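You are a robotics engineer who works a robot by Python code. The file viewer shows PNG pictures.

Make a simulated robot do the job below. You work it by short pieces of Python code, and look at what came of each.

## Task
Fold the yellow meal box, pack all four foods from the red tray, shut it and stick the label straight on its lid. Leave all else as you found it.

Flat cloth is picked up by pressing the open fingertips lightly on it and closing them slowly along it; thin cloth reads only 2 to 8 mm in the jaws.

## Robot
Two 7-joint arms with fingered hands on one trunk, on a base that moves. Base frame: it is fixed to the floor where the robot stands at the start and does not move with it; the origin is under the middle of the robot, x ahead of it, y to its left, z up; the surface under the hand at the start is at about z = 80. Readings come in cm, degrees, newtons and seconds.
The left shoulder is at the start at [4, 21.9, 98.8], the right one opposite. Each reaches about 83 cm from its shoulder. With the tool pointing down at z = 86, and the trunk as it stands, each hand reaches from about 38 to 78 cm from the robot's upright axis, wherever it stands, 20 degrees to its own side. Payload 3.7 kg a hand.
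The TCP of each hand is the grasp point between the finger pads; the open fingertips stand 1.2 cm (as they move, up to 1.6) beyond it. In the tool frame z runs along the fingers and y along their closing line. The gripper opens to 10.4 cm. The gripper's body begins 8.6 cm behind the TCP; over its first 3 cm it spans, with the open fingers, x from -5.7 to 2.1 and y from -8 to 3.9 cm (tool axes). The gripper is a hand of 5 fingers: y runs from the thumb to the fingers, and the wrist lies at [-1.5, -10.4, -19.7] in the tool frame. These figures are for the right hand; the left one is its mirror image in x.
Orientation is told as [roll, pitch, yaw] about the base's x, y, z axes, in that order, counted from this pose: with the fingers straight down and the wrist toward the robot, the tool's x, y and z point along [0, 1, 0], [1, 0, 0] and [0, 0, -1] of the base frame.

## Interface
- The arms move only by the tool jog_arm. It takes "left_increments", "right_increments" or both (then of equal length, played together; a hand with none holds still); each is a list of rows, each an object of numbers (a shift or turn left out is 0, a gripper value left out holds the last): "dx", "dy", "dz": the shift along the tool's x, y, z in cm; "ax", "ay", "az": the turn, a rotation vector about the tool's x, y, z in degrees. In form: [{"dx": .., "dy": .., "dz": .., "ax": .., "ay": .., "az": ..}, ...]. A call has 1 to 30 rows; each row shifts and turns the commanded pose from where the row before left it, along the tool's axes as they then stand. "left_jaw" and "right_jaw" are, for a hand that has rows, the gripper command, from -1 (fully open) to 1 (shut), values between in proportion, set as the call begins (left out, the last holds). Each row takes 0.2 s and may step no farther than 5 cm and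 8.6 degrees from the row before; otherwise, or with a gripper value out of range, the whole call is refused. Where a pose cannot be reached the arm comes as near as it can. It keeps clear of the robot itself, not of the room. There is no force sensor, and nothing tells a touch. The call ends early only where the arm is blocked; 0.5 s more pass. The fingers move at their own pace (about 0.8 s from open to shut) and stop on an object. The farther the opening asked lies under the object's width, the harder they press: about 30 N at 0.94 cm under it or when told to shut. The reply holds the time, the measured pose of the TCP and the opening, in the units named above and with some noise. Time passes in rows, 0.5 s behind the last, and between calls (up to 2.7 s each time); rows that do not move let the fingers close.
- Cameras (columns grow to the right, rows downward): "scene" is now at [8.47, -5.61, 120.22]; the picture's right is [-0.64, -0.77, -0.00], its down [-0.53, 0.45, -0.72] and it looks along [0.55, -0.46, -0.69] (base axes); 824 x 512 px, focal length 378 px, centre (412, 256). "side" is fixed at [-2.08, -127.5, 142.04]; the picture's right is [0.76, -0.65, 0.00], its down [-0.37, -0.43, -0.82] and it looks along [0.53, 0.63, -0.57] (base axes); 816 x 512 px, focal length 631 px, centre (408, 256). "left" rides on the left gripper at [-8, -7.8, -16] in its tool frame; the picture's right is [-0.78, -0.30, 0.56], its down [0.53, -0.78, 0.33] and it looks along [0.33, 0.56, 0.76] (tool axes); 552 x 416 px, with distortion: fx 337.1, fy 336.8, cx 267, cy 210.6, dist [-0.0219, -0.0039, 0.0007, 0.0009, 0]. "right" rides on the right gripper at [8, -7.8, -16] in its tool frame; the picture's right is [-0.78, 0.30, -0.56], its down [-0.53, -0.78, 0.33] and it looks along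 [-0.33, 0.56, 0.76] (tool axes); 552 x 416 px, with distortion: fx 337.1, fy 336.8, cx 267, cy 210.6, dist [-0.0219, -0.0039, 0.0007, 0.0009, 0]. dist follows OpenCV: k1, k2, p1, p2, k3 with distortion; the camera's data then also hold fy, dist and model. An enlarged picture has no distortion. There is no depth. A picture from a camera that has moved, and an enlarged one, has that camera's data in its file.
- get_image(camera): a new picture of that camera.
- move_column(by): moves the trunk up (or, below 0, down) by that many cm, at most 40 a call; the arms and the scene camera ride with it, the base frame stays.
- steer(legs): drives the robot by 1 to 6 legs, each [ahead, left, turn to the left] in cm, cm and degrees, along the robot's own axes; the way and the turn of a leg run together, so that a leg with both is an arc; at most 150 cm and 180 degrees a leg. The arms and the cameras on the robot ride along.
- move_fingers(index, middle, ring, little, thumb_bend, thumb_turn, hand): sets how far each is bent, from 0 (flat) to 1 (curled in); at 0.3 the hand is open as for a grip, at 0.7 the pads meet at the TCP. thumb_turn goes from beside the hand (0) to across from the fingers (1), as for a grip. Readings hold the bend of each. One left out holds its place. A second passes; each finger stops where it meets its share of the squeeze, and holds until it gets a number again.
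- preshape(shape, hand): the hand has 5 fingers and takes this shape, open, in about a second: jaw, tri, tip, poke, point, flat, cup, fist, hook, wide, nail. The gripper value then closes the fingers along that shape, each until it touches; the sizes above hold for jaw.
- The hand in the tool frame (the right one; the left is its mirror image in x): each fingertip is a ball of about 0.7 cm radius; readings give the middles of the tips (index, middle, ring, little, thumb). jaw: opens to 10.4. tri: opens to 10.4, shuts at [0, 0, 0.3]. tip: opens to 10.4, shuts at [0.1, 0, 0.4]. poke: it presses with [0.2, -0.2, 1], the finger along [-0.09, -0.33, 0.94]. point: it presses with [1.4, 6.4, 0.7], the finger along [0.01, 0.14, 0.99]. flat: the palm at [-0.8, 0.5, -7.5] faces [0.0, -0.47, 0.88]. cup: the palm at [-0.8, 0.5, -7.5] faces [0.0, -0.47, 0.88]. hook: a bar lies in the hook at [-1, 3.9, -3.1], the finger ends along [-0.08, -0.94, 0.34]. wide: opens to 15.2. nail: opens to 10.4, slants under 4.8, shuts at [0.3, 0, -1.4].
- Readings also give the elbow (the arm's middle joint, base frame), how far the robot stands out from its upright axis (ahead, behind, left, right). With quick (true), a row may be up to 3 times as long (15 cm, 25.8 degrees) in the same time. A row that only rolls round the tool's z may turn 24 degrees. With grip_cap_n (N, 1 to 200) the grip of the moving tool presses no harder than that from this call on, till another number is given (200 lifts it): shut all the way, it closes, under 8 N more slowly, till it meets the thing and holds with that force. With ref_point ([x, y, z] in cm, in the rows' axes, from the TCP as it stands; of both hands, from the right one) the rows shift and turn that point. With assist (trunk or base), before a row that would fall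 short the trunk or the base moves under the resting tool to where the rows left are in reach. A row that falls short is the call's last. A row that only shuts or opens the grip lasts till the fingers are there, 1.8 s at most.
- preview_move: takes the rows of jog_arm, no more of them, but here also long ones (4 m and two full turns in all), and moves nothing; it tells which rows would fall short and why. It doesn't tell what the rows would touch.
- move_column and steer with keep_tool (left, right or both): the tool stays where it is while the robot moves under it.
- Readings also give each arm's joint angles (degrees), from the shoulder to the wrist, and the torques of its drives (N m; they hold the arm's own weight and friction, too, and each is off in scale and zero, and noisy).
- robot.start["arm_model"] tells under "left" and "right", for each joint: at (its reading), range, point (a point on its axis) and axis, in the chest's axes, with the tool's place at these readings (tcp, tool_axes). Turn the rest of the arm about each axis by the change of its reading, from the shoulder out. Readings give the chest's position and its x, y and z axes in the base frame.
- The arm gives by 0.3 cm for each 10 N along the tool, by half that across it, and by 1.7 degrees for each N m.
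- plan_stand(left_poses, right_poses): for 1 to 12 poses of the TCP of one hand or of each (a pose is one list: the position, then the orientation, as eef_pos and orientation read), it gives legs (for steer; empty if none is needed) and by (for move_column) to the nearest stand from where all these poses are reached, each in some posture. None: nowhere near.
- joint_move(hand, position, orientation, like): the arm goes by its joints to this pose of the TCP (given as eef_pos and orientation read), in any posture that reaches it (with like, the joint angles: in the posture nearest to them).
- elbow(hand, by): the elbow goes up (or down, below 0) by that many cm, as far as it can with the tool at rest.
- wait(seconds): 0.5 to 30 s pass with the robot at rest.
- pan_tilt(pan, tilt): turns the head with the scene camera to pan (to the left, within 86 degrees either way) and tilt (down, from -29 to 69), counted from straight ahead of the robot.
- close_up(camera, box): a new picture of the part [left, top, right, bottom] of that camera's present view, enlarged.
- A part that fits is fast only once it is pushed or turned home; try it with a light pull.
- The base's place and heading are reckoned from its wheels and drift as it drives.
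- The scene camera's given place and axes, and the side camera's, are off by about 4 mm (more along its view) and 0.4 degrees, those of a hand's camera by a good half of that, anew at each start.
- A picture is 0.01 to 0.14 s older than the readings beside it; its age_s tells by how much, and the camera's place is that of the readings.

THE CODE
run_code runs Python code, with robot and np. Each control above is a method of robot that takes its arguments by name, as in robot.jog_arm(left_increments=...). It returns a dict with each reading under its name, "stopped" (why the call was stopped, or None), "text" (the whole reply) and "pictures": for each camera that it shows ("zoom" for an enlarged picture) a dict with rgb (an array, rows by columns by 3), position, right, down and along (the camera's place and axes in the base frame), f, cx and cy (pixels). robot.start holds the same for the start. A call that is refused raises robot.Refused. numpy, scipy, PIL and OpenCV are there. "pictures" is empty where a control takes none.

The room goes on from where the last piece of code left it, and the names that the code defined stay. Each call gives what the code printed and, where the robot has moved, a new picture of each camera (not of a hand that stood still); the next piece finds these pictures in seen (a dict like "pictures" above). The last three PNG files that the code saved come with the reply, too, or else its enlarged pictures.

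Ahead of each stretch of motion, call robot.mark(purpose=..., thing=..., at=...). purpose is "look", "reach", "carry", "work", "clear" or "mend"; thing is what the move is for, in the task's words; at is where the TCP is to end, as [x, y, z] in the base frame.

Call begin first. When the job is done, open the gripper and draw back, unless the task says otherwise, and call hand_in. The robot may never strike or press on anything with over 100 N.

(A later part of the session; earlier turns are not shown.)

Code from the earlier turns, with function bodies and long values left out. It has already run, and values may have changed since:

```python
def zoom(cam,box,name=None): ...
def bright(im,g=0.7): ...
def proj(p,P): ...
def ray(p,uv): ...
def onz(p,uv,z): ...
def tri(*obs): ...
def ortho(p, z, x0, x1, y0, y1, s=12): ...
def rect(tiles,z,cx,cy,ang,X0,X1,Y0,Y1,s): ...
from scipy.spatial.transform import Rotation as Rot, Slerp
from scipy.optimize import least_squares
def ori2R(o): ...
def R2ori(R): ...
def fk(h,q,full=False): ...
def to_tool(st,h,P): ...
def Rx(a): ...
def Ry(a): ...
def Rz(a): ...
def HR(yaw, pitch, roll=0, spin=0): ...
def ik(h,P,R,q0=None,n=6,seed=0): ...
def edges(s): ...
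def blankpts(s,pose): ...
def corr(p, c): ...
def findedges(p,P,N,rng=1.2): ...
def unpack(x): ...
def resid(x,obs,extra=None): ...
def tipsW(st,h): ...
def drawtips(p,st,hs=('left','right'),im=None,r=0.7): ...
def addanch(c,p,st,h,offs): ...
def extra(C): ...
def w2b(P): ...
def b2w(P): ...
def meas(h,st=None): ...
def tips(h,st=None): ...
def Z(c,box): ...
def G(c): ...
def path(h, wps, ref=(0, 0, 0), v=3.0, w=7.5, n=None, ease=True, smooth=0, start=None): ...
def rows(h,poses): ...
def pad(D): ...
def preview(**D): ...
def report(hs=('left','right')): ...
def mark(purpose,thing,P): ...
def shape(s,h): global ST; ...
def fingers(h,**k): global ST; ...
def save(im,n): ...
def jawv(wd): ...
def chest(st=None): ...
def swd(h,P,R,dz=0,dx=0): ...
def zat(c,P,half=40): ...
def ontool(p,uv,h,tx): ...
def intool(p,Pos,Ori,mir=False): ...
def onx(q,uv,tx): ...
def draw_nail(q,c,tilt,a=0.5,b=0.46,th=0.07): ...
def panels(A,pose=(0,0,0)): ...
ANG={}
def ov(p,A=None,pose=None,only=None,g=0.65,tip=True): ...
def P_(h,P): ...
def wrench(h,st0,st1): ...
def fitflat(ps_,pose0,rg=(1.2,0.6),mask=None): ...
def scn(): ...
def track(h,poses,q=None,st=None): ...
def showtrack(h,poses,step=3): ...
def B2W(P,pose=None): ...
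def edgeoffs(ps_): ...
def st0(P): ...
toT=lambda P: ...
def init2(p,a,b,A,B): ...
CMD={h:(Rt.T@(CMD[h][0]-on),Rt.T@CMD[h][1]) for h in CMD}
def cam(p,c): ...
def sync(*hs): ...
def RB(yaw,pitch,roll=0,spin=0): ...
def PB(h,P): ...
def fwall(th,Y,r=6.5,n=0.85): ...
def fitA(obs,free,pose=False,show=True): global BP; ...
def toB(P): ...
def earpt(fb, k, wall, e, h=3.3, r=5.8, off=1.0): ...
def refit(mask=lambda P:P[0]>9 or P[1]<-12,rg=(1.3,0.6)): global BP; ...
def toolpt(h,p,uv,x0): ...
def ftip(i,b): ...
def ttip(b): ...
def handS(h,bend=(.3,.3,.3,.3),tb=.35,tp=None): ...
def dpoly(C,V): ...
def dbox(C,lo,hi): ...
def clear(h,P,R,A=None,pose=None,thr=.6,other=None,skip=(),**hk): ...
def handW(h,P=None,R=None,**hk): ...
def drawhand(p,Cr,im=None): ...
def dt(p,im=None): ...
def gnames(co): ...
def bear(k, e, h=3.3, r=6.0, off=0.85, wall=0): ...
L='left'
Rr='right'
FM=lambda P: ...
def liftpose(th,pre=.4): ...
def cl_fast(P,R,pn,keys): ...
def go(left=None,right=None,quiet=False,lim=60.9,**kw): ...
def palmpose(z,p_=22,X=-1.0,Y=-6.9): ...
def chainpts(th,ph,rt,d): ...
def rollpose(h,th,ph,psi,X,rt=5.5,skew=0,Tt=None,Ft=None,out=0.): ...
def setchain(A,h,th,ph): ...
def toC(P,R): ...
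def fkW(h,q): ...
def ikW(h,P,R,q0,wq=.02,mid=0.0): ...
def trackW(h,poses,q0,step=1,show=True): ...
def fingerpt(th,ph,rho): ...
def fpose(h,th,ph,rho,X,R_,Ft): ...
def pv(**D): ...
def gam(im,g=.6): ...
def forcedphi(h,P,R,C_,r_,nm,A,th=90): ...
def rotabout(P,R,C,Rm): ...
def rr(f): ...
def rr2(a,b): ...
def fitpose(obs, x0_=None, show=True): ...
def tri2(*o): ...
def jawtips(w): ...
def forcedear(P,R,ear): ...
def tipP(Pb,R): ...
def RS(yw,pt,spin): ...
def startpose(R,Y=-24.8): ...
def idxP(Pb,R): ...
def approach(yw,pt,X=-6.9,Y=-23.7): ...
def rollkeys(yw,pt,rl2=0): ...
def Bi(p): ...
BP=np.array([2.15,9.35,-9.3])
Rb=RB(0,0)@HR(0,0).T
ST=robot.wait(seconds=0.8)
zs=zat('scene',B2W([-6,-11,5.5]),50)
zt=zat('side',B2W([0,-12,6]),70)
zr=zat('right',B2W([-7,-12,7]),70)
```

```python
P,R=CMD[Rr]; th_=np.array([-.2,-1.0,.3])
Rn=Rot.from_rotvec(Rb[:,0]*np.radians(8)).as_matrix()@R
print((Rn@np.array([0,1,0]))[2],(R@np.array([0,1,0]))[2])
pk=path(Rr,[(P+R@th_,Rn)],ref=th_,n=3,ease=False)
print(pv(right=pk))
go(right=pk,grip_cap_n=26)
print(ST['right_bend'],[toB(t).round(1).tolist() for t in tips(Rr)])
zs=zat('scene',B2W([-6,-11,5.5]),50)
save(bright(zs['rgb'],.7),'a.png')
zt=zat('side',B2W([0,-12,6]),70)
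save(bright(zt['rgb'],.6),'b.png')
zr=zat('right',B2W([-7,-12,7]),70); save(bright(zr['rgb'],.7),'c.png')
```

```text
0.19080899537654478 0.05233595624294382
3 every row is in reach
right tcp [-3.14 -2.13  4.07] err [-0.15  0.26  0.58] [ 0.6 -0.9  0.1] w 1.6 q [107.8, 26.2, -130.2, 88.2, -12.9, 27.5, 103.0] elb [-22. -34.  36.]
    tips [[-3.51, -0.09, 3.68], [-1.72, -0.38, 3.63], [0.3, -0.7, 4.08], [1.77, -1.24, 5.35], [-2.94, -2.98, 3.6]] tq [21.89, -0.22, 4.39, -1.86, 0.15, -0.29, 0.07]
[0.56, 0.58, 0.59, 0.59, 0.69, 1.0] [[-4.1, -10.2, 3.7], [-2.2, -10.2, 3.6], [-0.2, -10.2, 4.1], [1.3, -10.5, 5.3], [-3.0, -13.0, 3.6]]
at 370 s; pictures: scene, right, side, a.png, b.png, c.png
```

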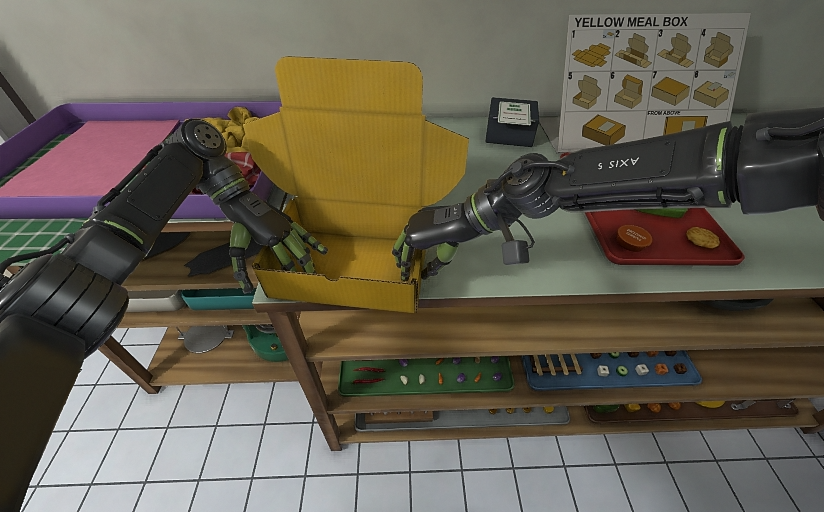

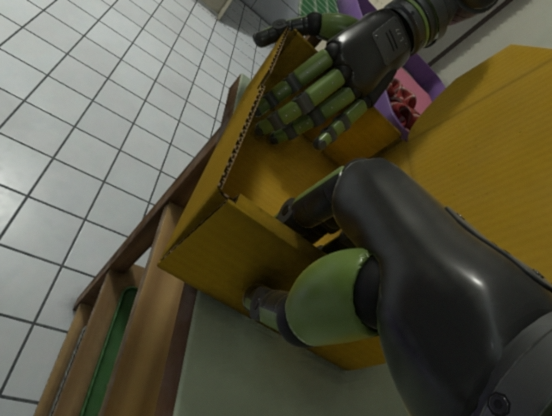

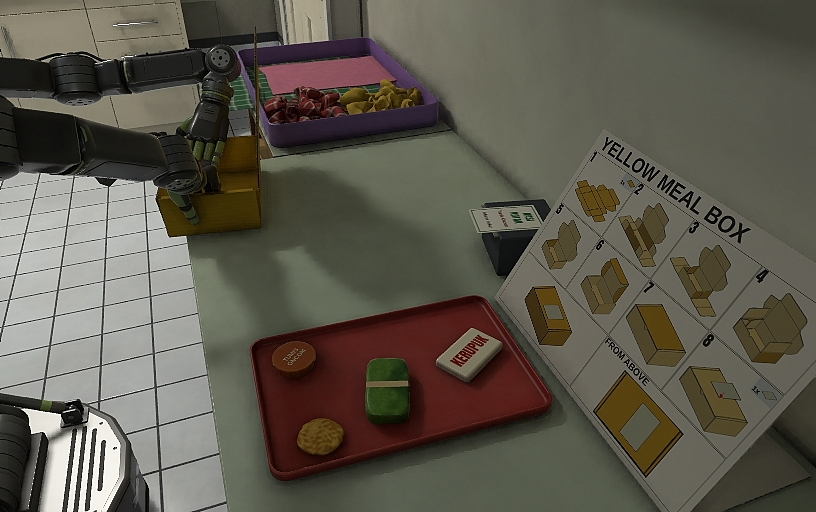

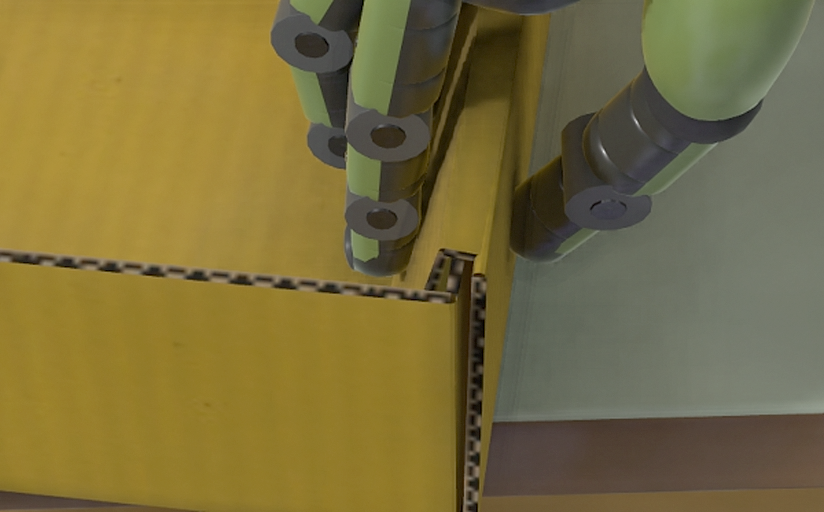

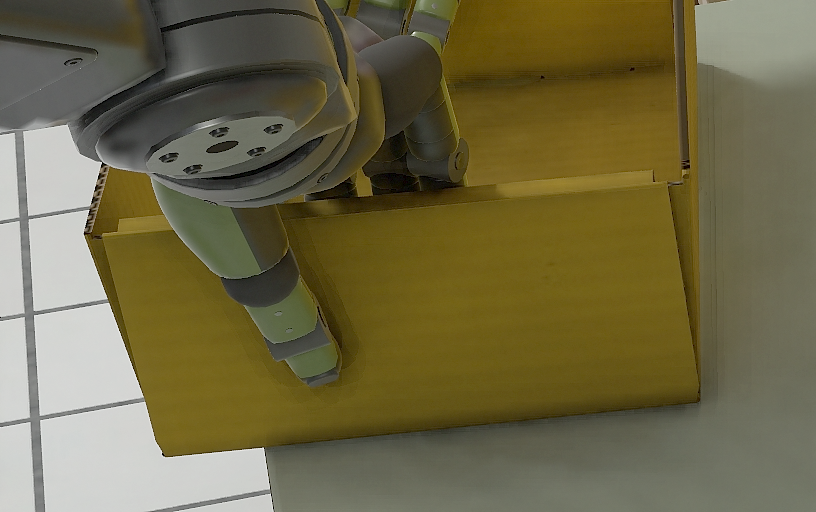

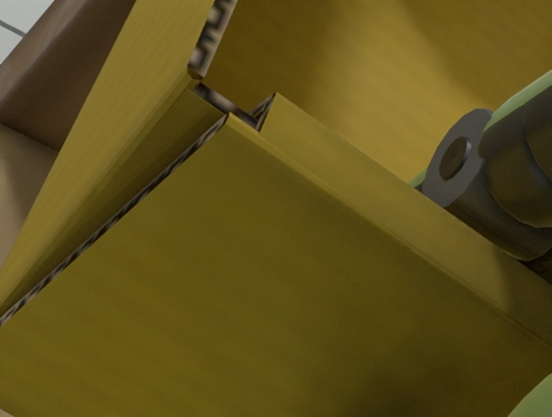

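```python
fingers(Rr,index=.76,middle=.76,ring=.76,little=.76,thumb_bend=.78)
report([Rr]); print([toB(t).round(1).tolist() for t in tips(Rr)])
zs=zat('scene',B2W([-6,-11,5.5]),50)
save(bright(zs['rgb'],.7),'a.png')
zt=zat('side',B2W([0,-12,6]),70)
save(bright(zt['rgb'],.6),'b.png')
zr=zat('right',B2W([-7,-12,7]),70); save(bright(zr['rgb'],.7),'c.png')
```

```text
right [0.59, 0.62, 0.63, 0.64, 0.69, 1.0] [[0.53, 1.52, 0.69], [-1.3, 1.41, 0.64], [-2.92, 1.55, 0.3], [-4.57, 1.46, -0.87], [-0.17, -0.9, 0.33]]
right tcp [-3.1  -2.15  4.02] err [-0.1   0.24  0.53] [ 0.3 -0.7  0.6] w 1.13 q [107.8, 26.1, -130.2, 87.8, -12.9, 28.1, 102.8] elb [-22. -34.  35.]
    tips [[-3.37, -0.46, 3.64], [-1.58, -0.86, 3.69], [0.03, -1.03, 4.07], [1.6, -1.6, 5.22], [-3.05, -2.98, 3.52]] tq [23.28, -0.86, 4.55, -1.88, 0.43, -0.18, 0.4]
[[-3.9, -10.6, 3.6], [-2.0, -10.7, 3.7], [-0.4, -10.6, 4.1], [1.2, -10.9, 5.2], [-3.1, -13.0, 3.5]]
at 371 s; pictures: scene, right, side, a.png, b.png, c.png
```

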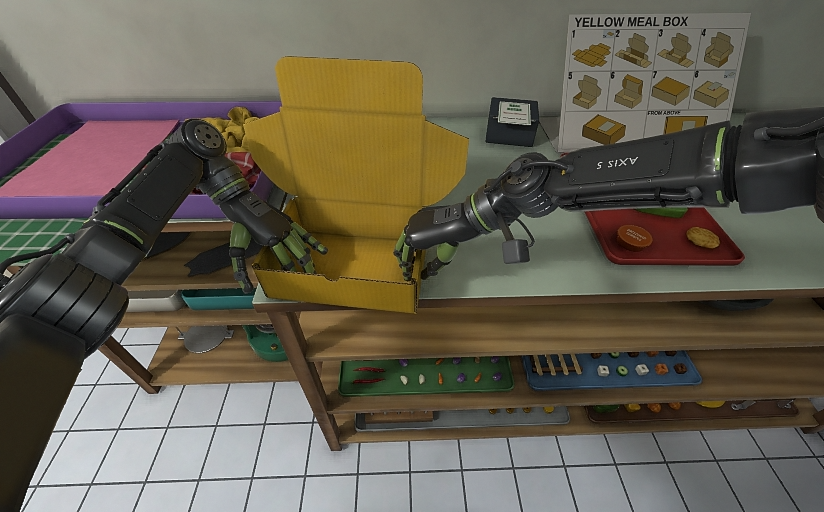

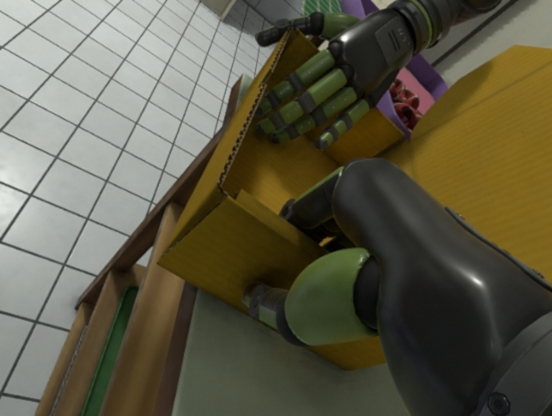

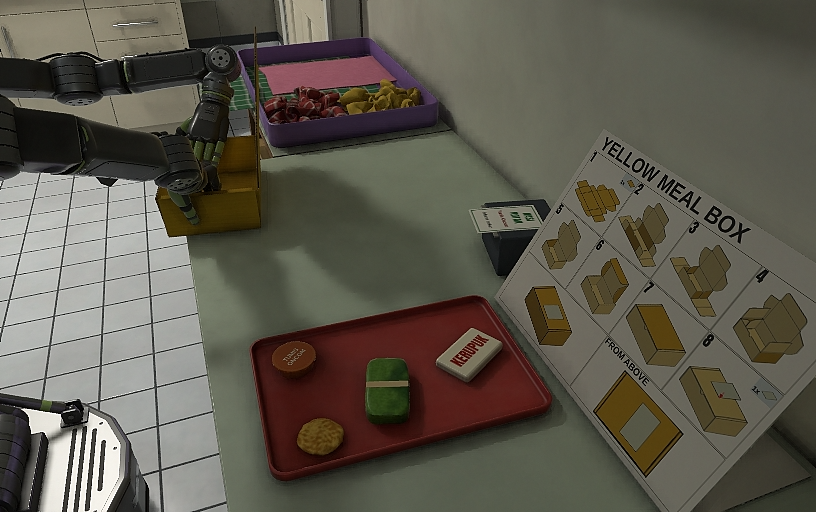

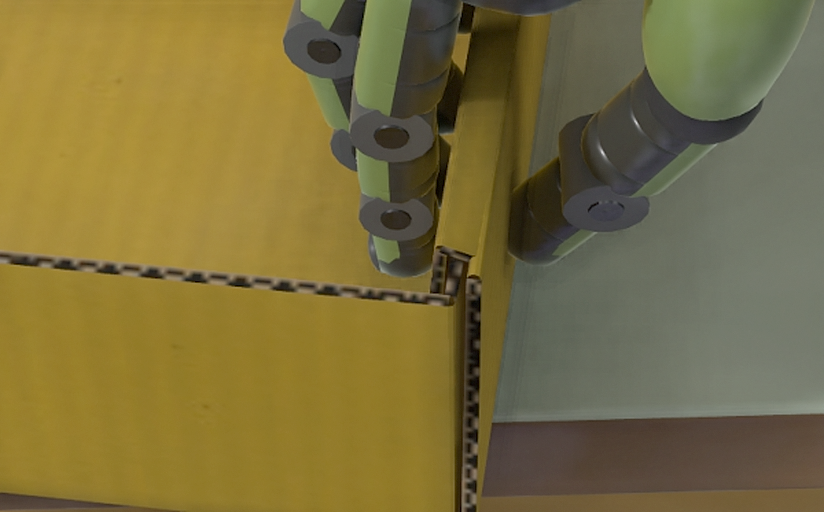

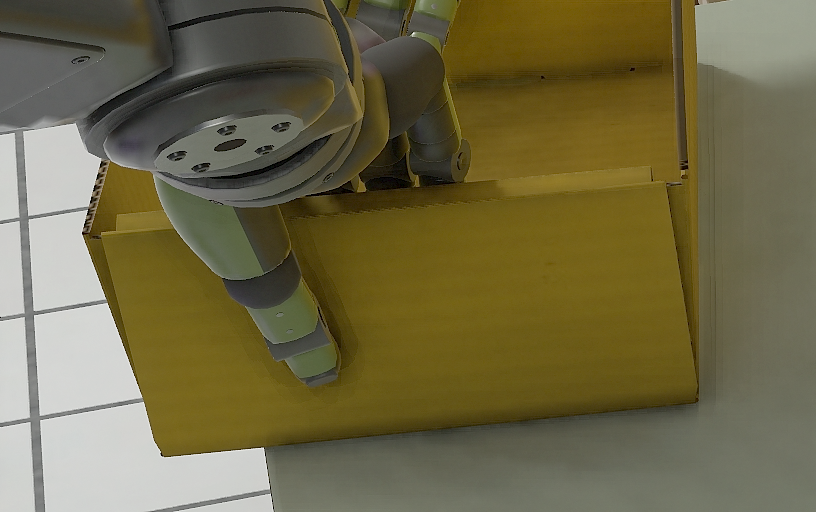

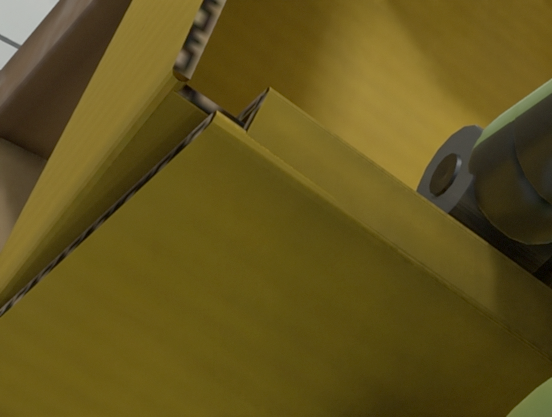

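```python
P,R=CMD[L]; print(toB(P))
tpL_=np.array(ST['left_fingertips'])
wl=[(P+np.array([0,0.3,4.5]),R),(B2W([-5.5,14.5,11.5]),RB(-80,0,-3)),(B2W([-6,16,13]),RB(-75,5,0))]
pl_=path(L,wl,v=3.0)
for P_i,R_i in pl_: print(clear(L,P_i,R_i,tp=tpL_,thr=.3),round(swd(L,P_i,R_i)))
print(pv(left=pl_))
```

```text
[-5.01 13.88  0.62]
{'base:middletip': 0.18, 'base:ringtip': -0.02, 'sl:palm': 0.29, 'ol:palm': 0.08, 'il:palm': 0.04} 58
{} 58
{} 56
{} 54
{} 53
{} 51
{} 50
7 every row is in reach
at 371 s; pictures: scene, side
```

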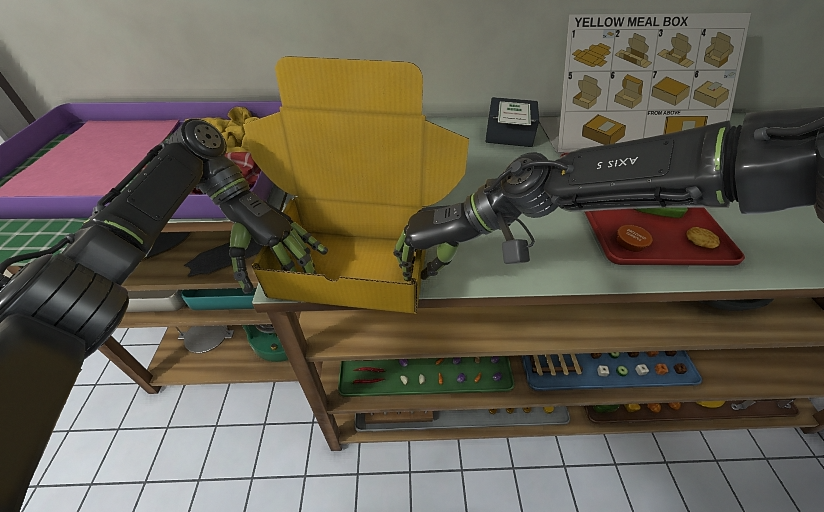

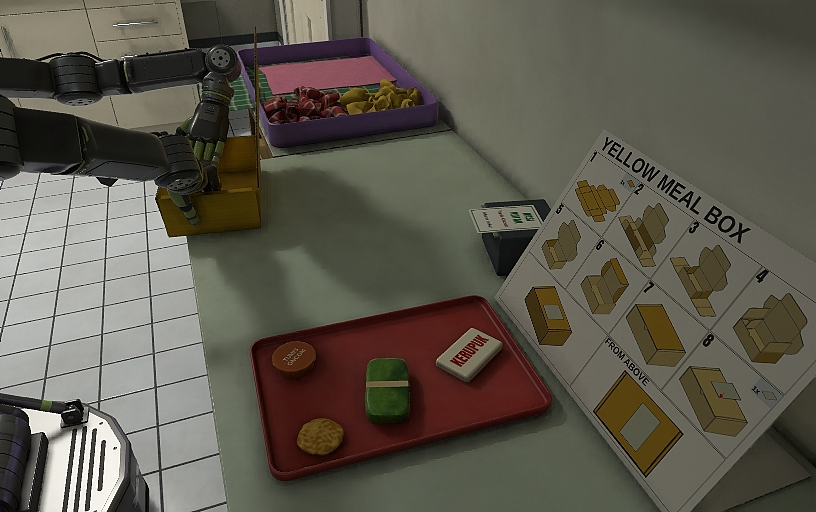

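```python
mark('clear','yellow meal box',pl_[-1][0])
go(left=pl_)
report([Rr])
za=zat('left',B2W([0,-11.6,3]),75)
zb=zat('left',B2W([4.3,-11.6,0.5]),30)
z1=zat('side',B2W([0,11.5,3.5]),55)
save(bright(za['rgb'],.6),'a.png'); save(bright(zb['rgb'],.6),'b.png'); save(gam(z1['rgb'],.6),'c.png')
```

```text
left tcp [-1.08 25.72 13.03] err [ 0.11 -0.39  0.03] [0.6 2.8 2.2] w 6.72 q [67.8, 47.4, -42.5, 75.8, 103.2, -94.3, -52.8] elb [-27.  44.  21.]
    tips [[-0.35, 19.03, 13.64], [1.17, 18.24, 13.43], [2.61, 19.84, 13.39], [4.98, 18.71, 17.64], [-6.46, 24.35, 15.06]] tq [12.72, 3.36, 6.01, 2.35, 0.72, 0.53, 0.21]
right tcp [-2.91 -2.22  3.87] err [0.08 0.17 0.38] [ 0.3 -0.5 -0.1] w 0.92 q [108.2, 26.1, -130.5, 88.4, -12.8, 27.3, 103.5] elb [-22. -34.  35.]
    tips [[-3.09, -0.17, 3.59], [-1.5, -1.1, 3.65], [-0.18, -1.97, 4.07], [1.05, -2.7, 5.29], [-3.08, -2.58, 3.77]] tq [24.25, -1.06, 5.3, -1.66, 0.23, -0.29, -0.07]
at 373 s; pictures: scene, left, side, a.png, b.png, c.png
```

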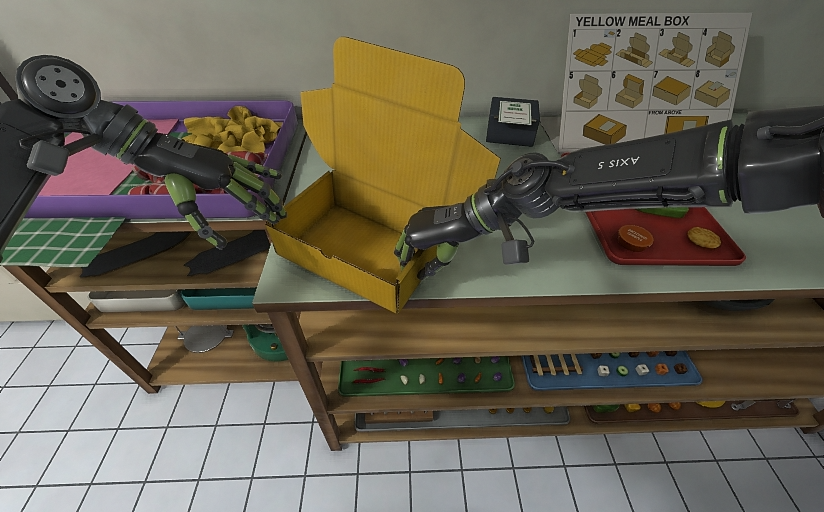

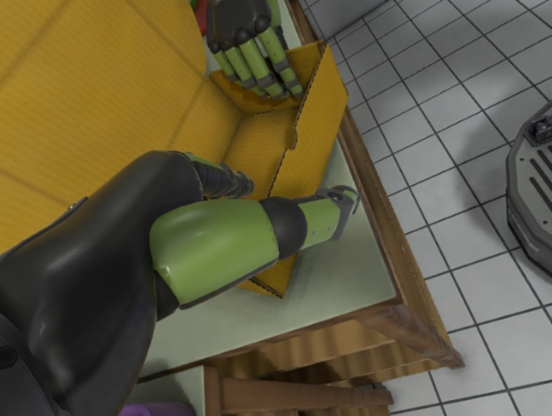

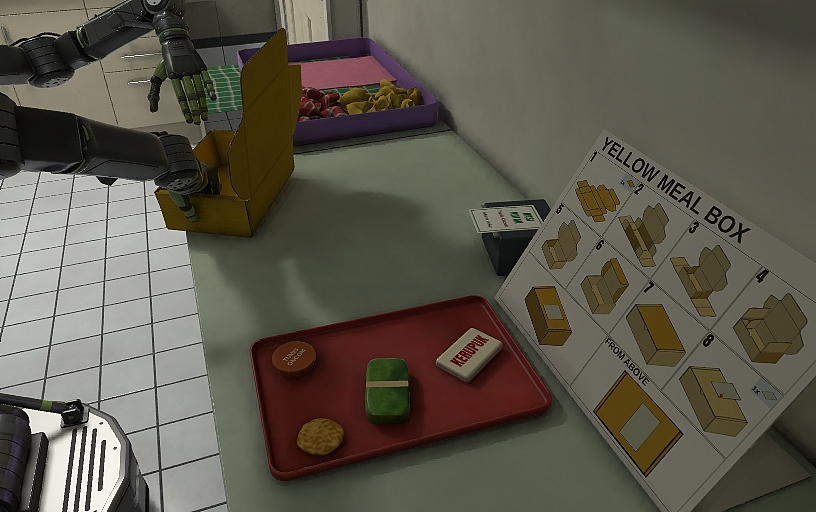

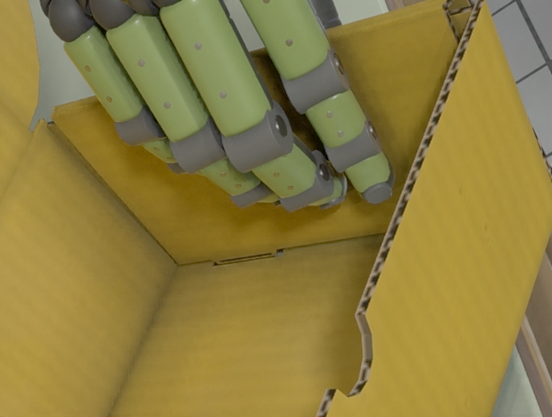

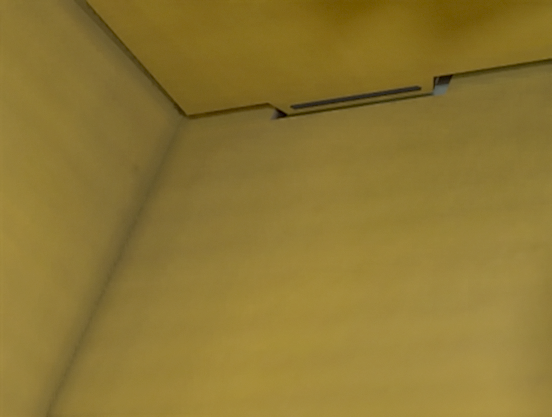

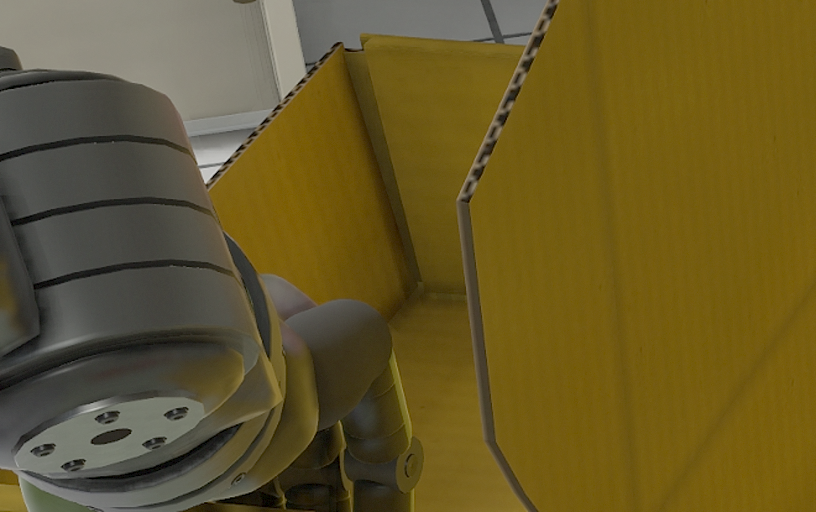

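```python
zs=zat('scene',B2W([2,-2,5]),130); zt=zat('side',B2W([5,-4,6]),100); pl=G('left')
save(bright(zs['rgb'],.7),'a.png'); save(bright(zt['rgb'],.6),'b.png')
print(ST['right_bend'],ST['right_fingertips'])
```

```text
[0.57, 0.65, 0.7, 0.72, 0.72, 1.0] [[0.51, 1.9, 0.67], [-1.21, 1.26, 0.49], [-2.65, 0.71, -0.04], [-3.99, 0.44, -1.33], [0.11, -0.4, 0.02]]
at 373 s; pictures: a.png, b.png
```

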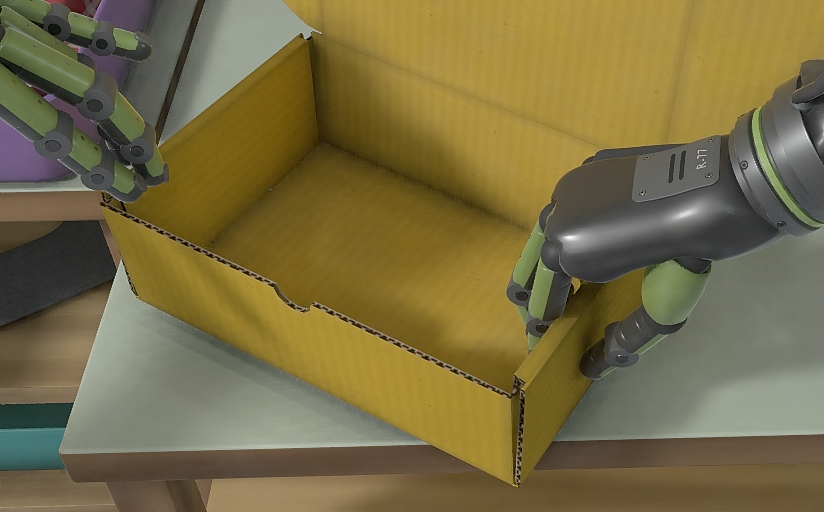

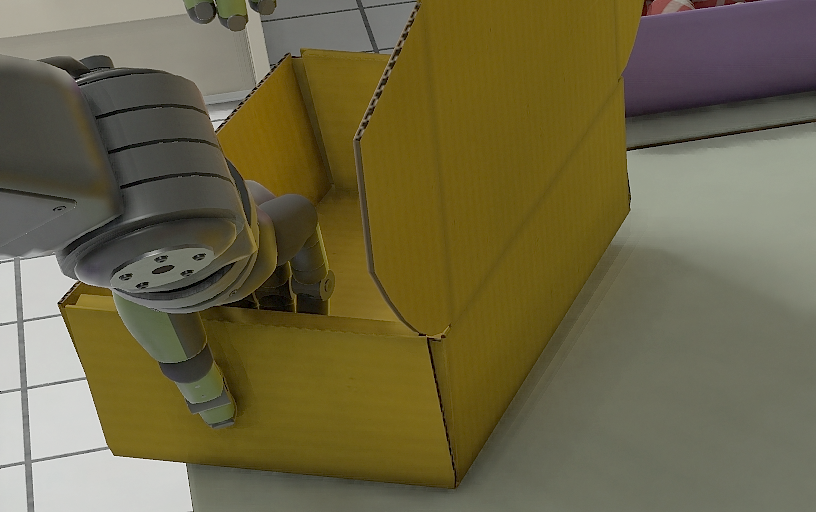

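```python
def fit6(obs,x0=None):
    def T(v,Q): return np.array([v[0],v[1],v[3]])+Rz(v[2])@Rx(v[4])@Ry(v[5])@np.array(Q,float)
    def f(v): return np.concatenate([(np.array(proj(p_,T(v,Q_)))-uv_)/p_['f']*np.linalg.norm(T(v,Q_)-p_['position']) for p_,uv_,Q_ in obs])
    o_=least_squares(f,np.r_[BP if x0 is None else x0,0,0,0]); print('x y yaw z rx ry',o_.x.round(2),'res',np.round(o_.fun,2)); return o_.x
obs=[(zs,(518,487),[-8.33,-12.4,0.05]),(zs,(137,297),[-8.33,12.4,0.05]),(zs,(521,390),[-8.33,-12.35,8.0]),(zs,(303,35),[8.33,12.35,8.0]),(zs,(321,141),[8.06,11.56,.28]),
(zt,(113,455),[-8.33,-12.45,0.05]),(zt,(455,487),[8.33,-12.45,0.05]),(zt,(630,211),[8.33,12.45,0.05]),(zt,(64,306),[-8.33,-12.49,8.0]),(zt,(428,338),[8.33,-12.49,8.0])]
v6=fit6(obs,[6,5,-30])
```

```text
x y yaw z rx ry [  5.22   7.92 -30.46   0.85   3.37   0.02] res [ 0.04  0.14 -0.16  0.14  0.06 -0.01 -0.05 -0.08  0.11  0.03 -0.16 -0.04
  0.16  0.07  0.23 -0.08  0.01 -0.05 -0.02 -0.02]
at 373 s; pictures: none, as the robot has not moved
```

```python
BP=np.array([5.6,8.0,-30.5]); Rb=RB(0,0)@HR(0,0).T
ANG.update({'sr':90,'or':75,'ir':105})
P,R=CMD[Rr]; mid=np.array([-.5,.45,.3])
Rn=Rot.from_rotvec(Rb[:,0]*np.radians(-12)).as_matrix()@R
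print((Rn@np.array([0,1,0]))[2],(R@np.array([0,1,0]))[2])
pk=path(Rr,[(P+R@mid+np.array([0,0,-1.3]),Rn)],ref=mid,n=4,ease=False)
print(pv(right=pk)); showtrack(Rr,pk)
mark('work','yellow meal box: right tabs',pk[-1][0])
go(right=pk)
print(ST['right_bend'],[toB(t).round(1).tolist() for t in tips(Rr)])
za=zat('left',B2W([0,-11.6,3.5]),75)
zb=zat('left',B2W([4.3,-11.6,0.5]),30)
zs=zat('scene',B2W([-6,-11,5.5]),50)
save(bright(za['rgb'],.6),'a.png'); save(bright(zb['rgb'],.6),'b.png'); save(bright(zs['rgb'],.7),'c.png')
```

```text
-0.00364025141216123 0.1908089953765448
4 every row is in reach
0 [ 109.   24. -133.   86.  -13.   29.  105.] elb [-22. -33.  36.] wr [ -3. -16.  21.] e 0.0 swd 47.3
3 [ 111.   16. -138.   81.  -13.   35.  112.] elb [-21. -29.  38.] wr [ -2. -13.  22.] e 0.0 swd 49.0
3 [ 111.   16. -138.   81.  -13.   35.  112.] elb [-21. -29.  38.] wr [ -2. -13.  22.] e 0.0 swd 49.0
right tcp [-2.93 -1.96  3.79] err [0.03 0.38 1.47] [ 1.3 -1.4 -0.1] w 0.91 q [111.8, 17.4, -135.1, 81.7, -16.1, 34.8, 114.9] elb [-21. -30.  38.]
    tips [[-3.14, 0.02, 3.19], [-1.55, -0.91, 3.26], [-0.04, -1.75, 3.78], [1.1, -2.42, 4.9], [-3.09, -2.22, 3.69]] tq [12.71, -2.72, 0.35, -1.37, -0.96, -0.34, -0.21]
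[0.57, 0.65, 0.7, 0.72, 0.72, 1.0] [[-3.5, -11.3, 3.2], [-1.6, -11.3, 3.3], [0.1, -11.3, 3.8], [1.4, -11.3, 4.9], [-2.3, -13.2, 3.7]]
at 375 s; pictures: scene, right, side, a.png, b.png, c.png
```

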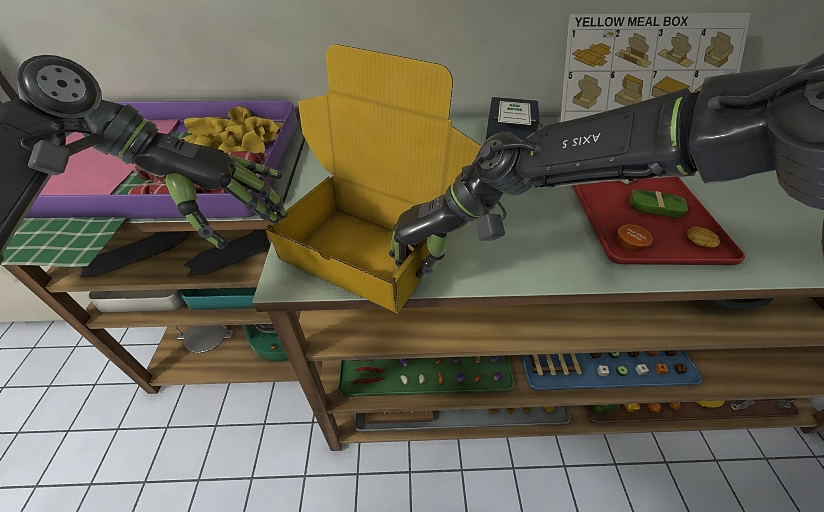

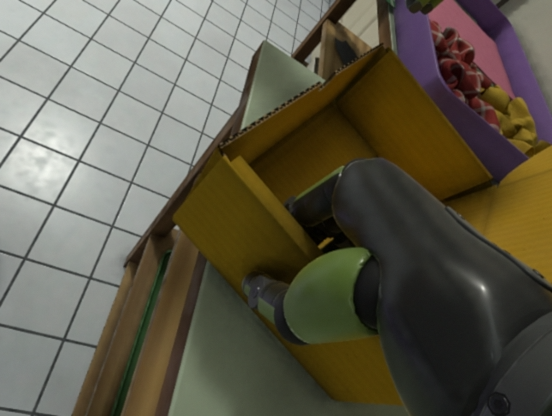

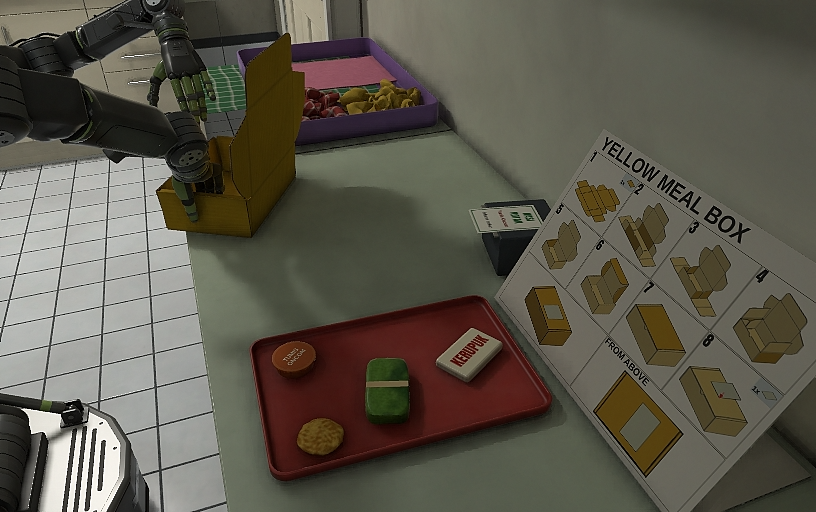

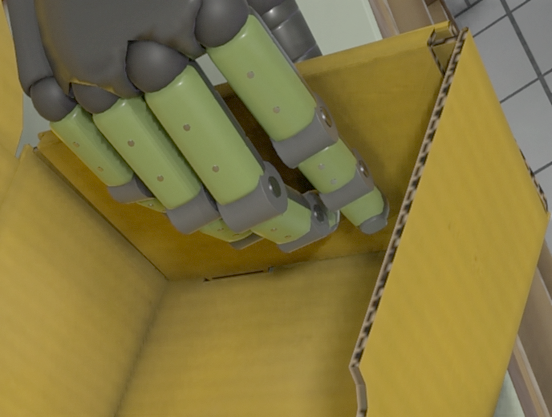

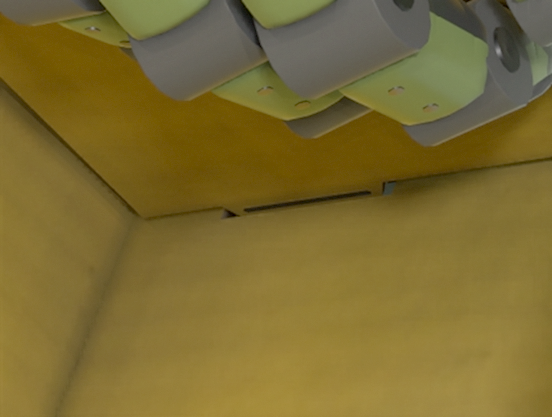

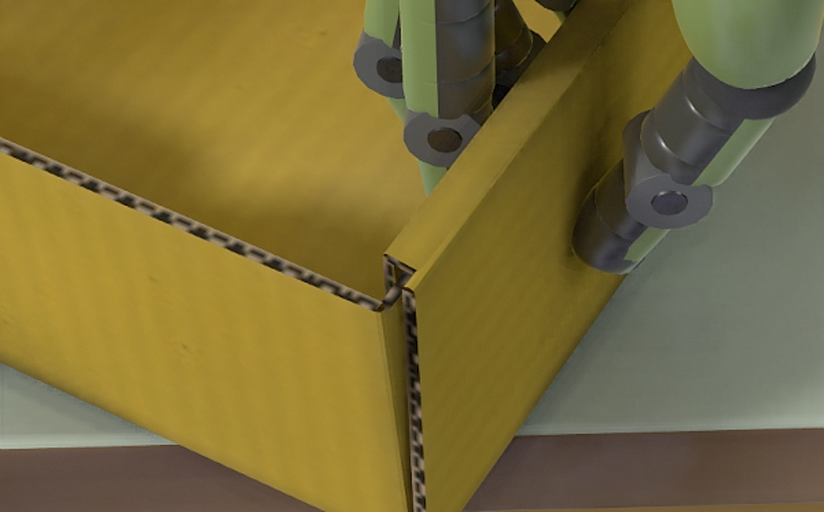

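```python
P,R=CMD[Rr]
pk=path(Rr,[(P+np.array([0,0,-0.2]),R)],n=3,ease=False)
go(right=pk,grip_cap_n=7)
print(ST['right_bend'],[toB(t).round(1).tolist() for t in tips(Rr)])
za=zat('left',B2W([0,-11.6,3.5]),75)
zb=zat('left',B2W([4.3,-11.6,0.5]),30)
zs=zat('scene',B2W([-6,-11,5.5]),50)
save(bright(za['rgb'],.6),'a.png'); save(bright(zb['rgb'],.6),'b.png'); save(bright(zs['rgb'],.7),'c.png')
```

```text
right tcp [-2.8  -1.7   3.61] err [0.16 0.64 1.49] [ 0.9 -1.2 -0.2] w 0.93 q [110.7, 17.7, -133.7, 81.2, -18.7, 35.4, 116.9] elb [-21. -30.  37.]
    tips [[-3.12, 0.24, 2.94], [-1.52, -0.78, 3.01], [-0.18, -1.67, 3.65], [1.23, -2.16, 4.71], [-3.05, -2.19, 3.59]] tq [12.53, -1.71, -0.42, -1.18, -1.05, -0.11, -0.23]
[0.55, 0.66, 0.71, 0.72, 0.68, 1.0] [[-3.6, -11.1, 2.9], [-1.7, -11.2, 3.0], [-0.1, -11.3, 3.6], [1.4, -11.0, 4.7], [-2.3, -13.2, 3.6]]
at 376 s; pictures: scene, side, a.png, b.png, c.png
```

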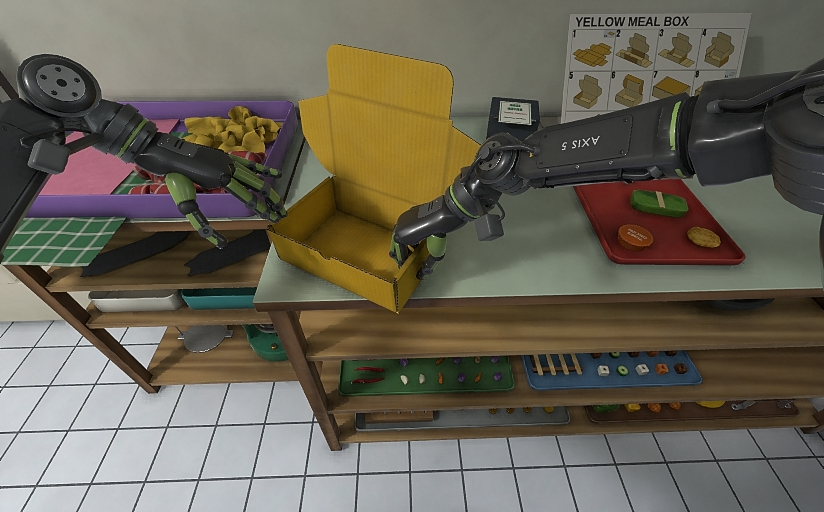

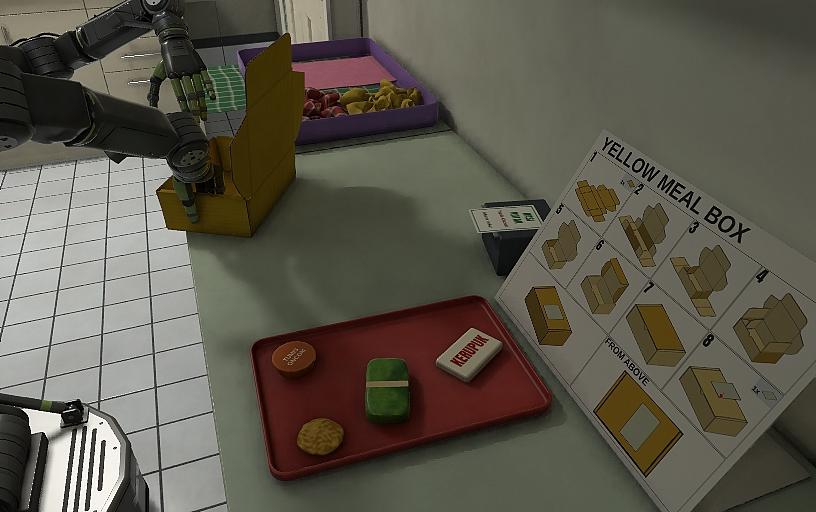

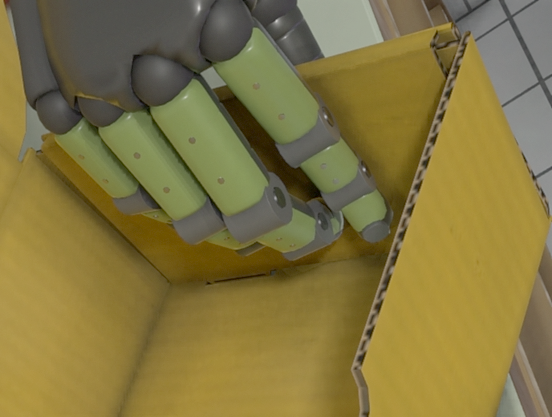

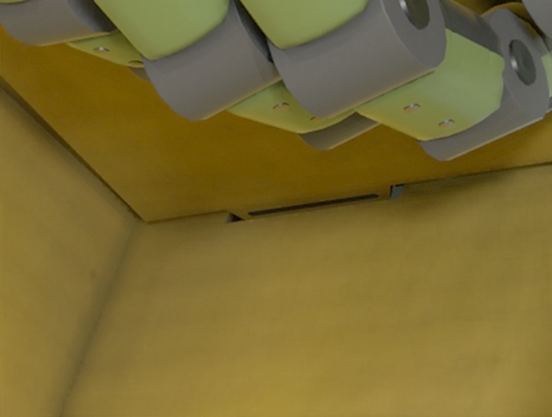

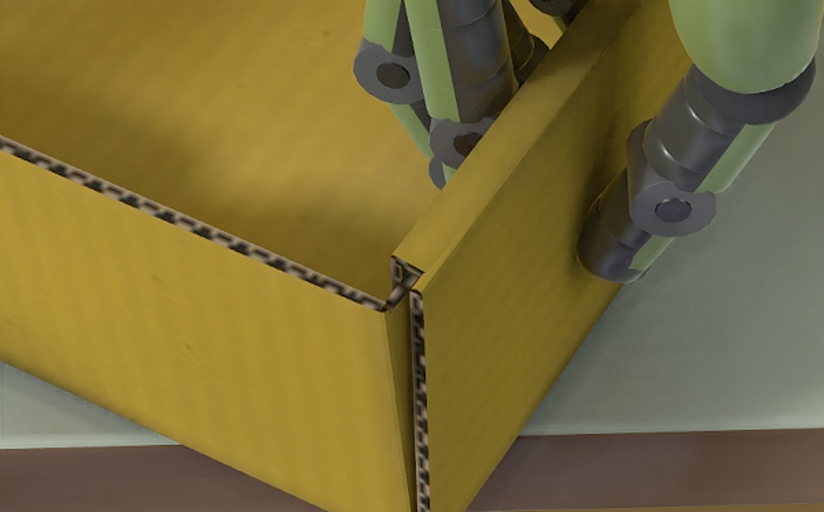

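```python
fingers(Rr,index=.5,middle=.58,ring=.63,little=.65,thumb_bend=.63)
report([Rr]); print([toB(t).round(1).tolist() for t in tips(Rr)])
za=zat('left',B2W([0,-11.6,3.5]),75)
zb=zat('left',B2W([4.3,-11.6,0.5]),30)
zs=zat('scene',B2W([-6,-11,5.5]),50)
save(bright(za['rgb'],.6),'a.png'); save(bright(zb['rgb'],.6),'b.png'); save(bright(zs['rgb'],.7),'c.png')
```

```text
right [0.5, 0.58, 0.63, 0.66, 0.62, 1.0] [[0.53, 2.8, 0.64], [-1.06, 2.28, 0.45], [-2.7, 1.54, 0.08], [-4.34, 1.65, -1.31], [-0.29, -1.57, 0.31]]
right tcp [-3.15 -2.22  2.65] err [-0.19  0.12  0.53] [ 0.6 -0.6  0. ] w 3.11 q [110.4, 18.0, -134.3, 82.0, -19.1, 34.9, 116.7] elb [-21. -30.  37.]
    tips [[-3.24, 0.64, 2.07], [-1.76, -0.14, 2.15], [-0.24, -1.16, 2.4], [1.48, -1.35, 3.68], [-3.15, -3.81, 2.31]] tq [24.07, -0.88, 4.57, -2.77, 0.21, -0.2, -0.03]
[[-3.9, -10.8, 2.1], [-2.2, -10.8, 2.2], [-0.4, -10.9, 2.4], [1.2, -10.1, 3.7], [-1.5, -14.6, 2.3]]
at 378 s; pictures: scene, right, side, a.png, b.png, c.png
```

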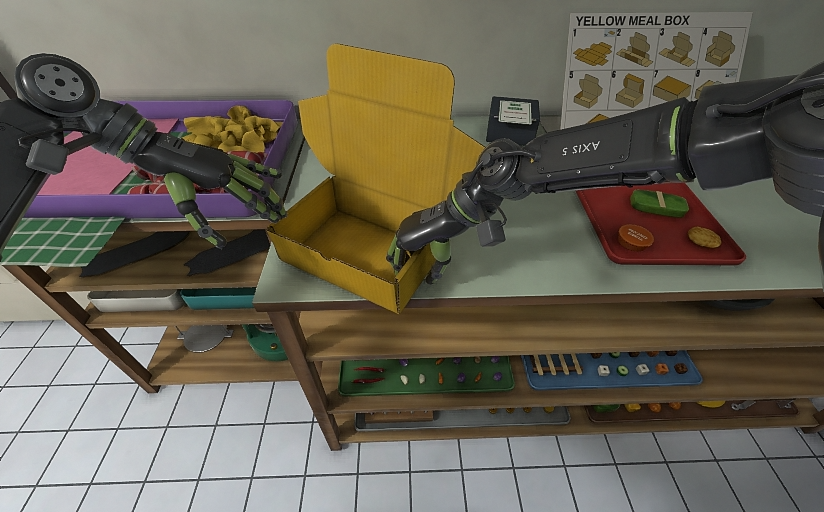

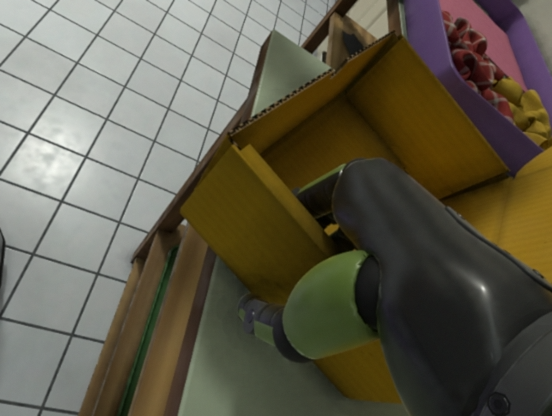

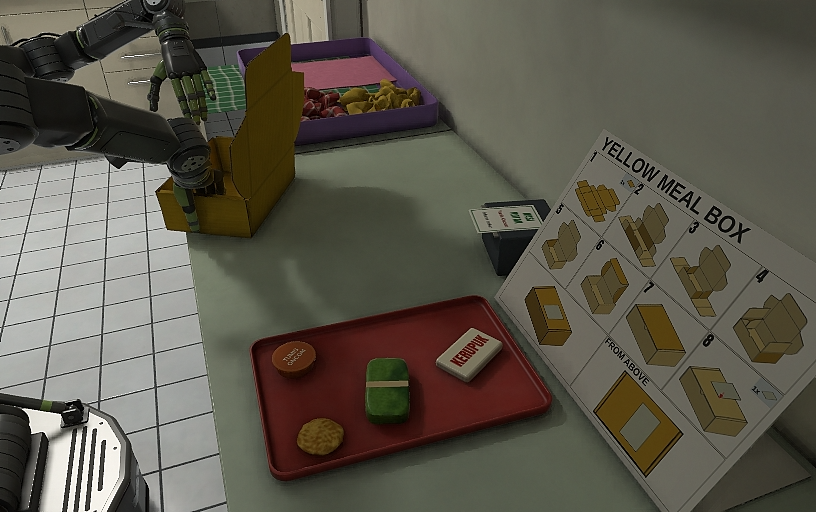

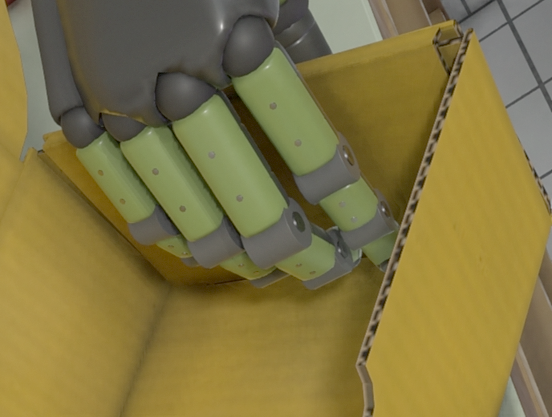

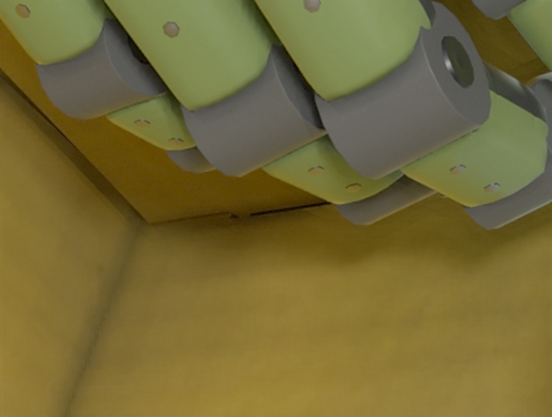

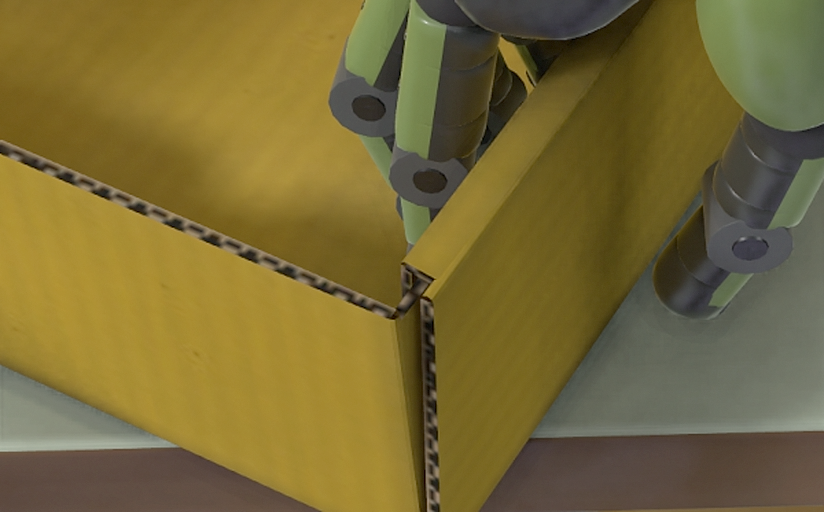

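```python
print({k:ST[k] for k in ST if k not in('text','pictures') and not k.startswith(('left','right'))})
mark('reach','yellow meal box',CMD[Rr][0])
go(right=[CMD[Rr]],grip_cap_n=16,quiet=True)
fingers(Rr,index=.61,middle=.63,ring=.63,little=.58,thumb_bend=.77)
report([Rr])
zs=zat('scene',B2W([-2,-2,5]),140); zt=zat('side',B2W([0,-4,6]),100)
save(bright(zs['rgb'],.7),'a.png'); save(bright(zt['rgb'],.6),'b.png')
```

```text
{'stopped': None, 'clock': 377.6, 'trunk travel left (down, up)': [-31.5, 15.7], 'robot x, y, heading': [-15.06, -7.74, -21.8], 'stands out': [58.7, 39.2, 52.0, 38.0], 'chest position': [-15.02, -7.68, 107.52], 'chest axes': [[0.9283, -0.3719, -0.0024], [0.3719, 0.9283, -0.001], [0.0026, 0.0, 1.0]], 'head pan, tilt': [-0.1, 45.9]}
right [0.55, 0.61, 0.63, 0.57, 0.75, 1.0] [[0.59, 2.45, 0.54], [-1.11, 1.82, 0.47], [-2.7, 1.54, 0.08], [-4.28, 2.7, -1.25], [0.21, 0.16, 0.0]]
right tcp [-3.13 -2.2   2.65] err [-0.17  0.14  0.53] [ 0.7 -0.6  0. ] w 0.88 q [110.3, 18.1, -134.2, 81.9, -19.0, 34.9, 116.7] elb [-21. -30.  37.]
    tips [[-3.33, 0.32, 2.18], [-1.76, -0.58, 2.13], [-0.22, -1.14, 2.41], [1.62, -0.29, 3.64], [-3.31, -2.01, 2.67]] tq [23.65, -0.2, 4.8, -2.46, 0.2, -0.29, -0.05]
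at 380 s; pictures: scene, right, side, a.png, b.png
```

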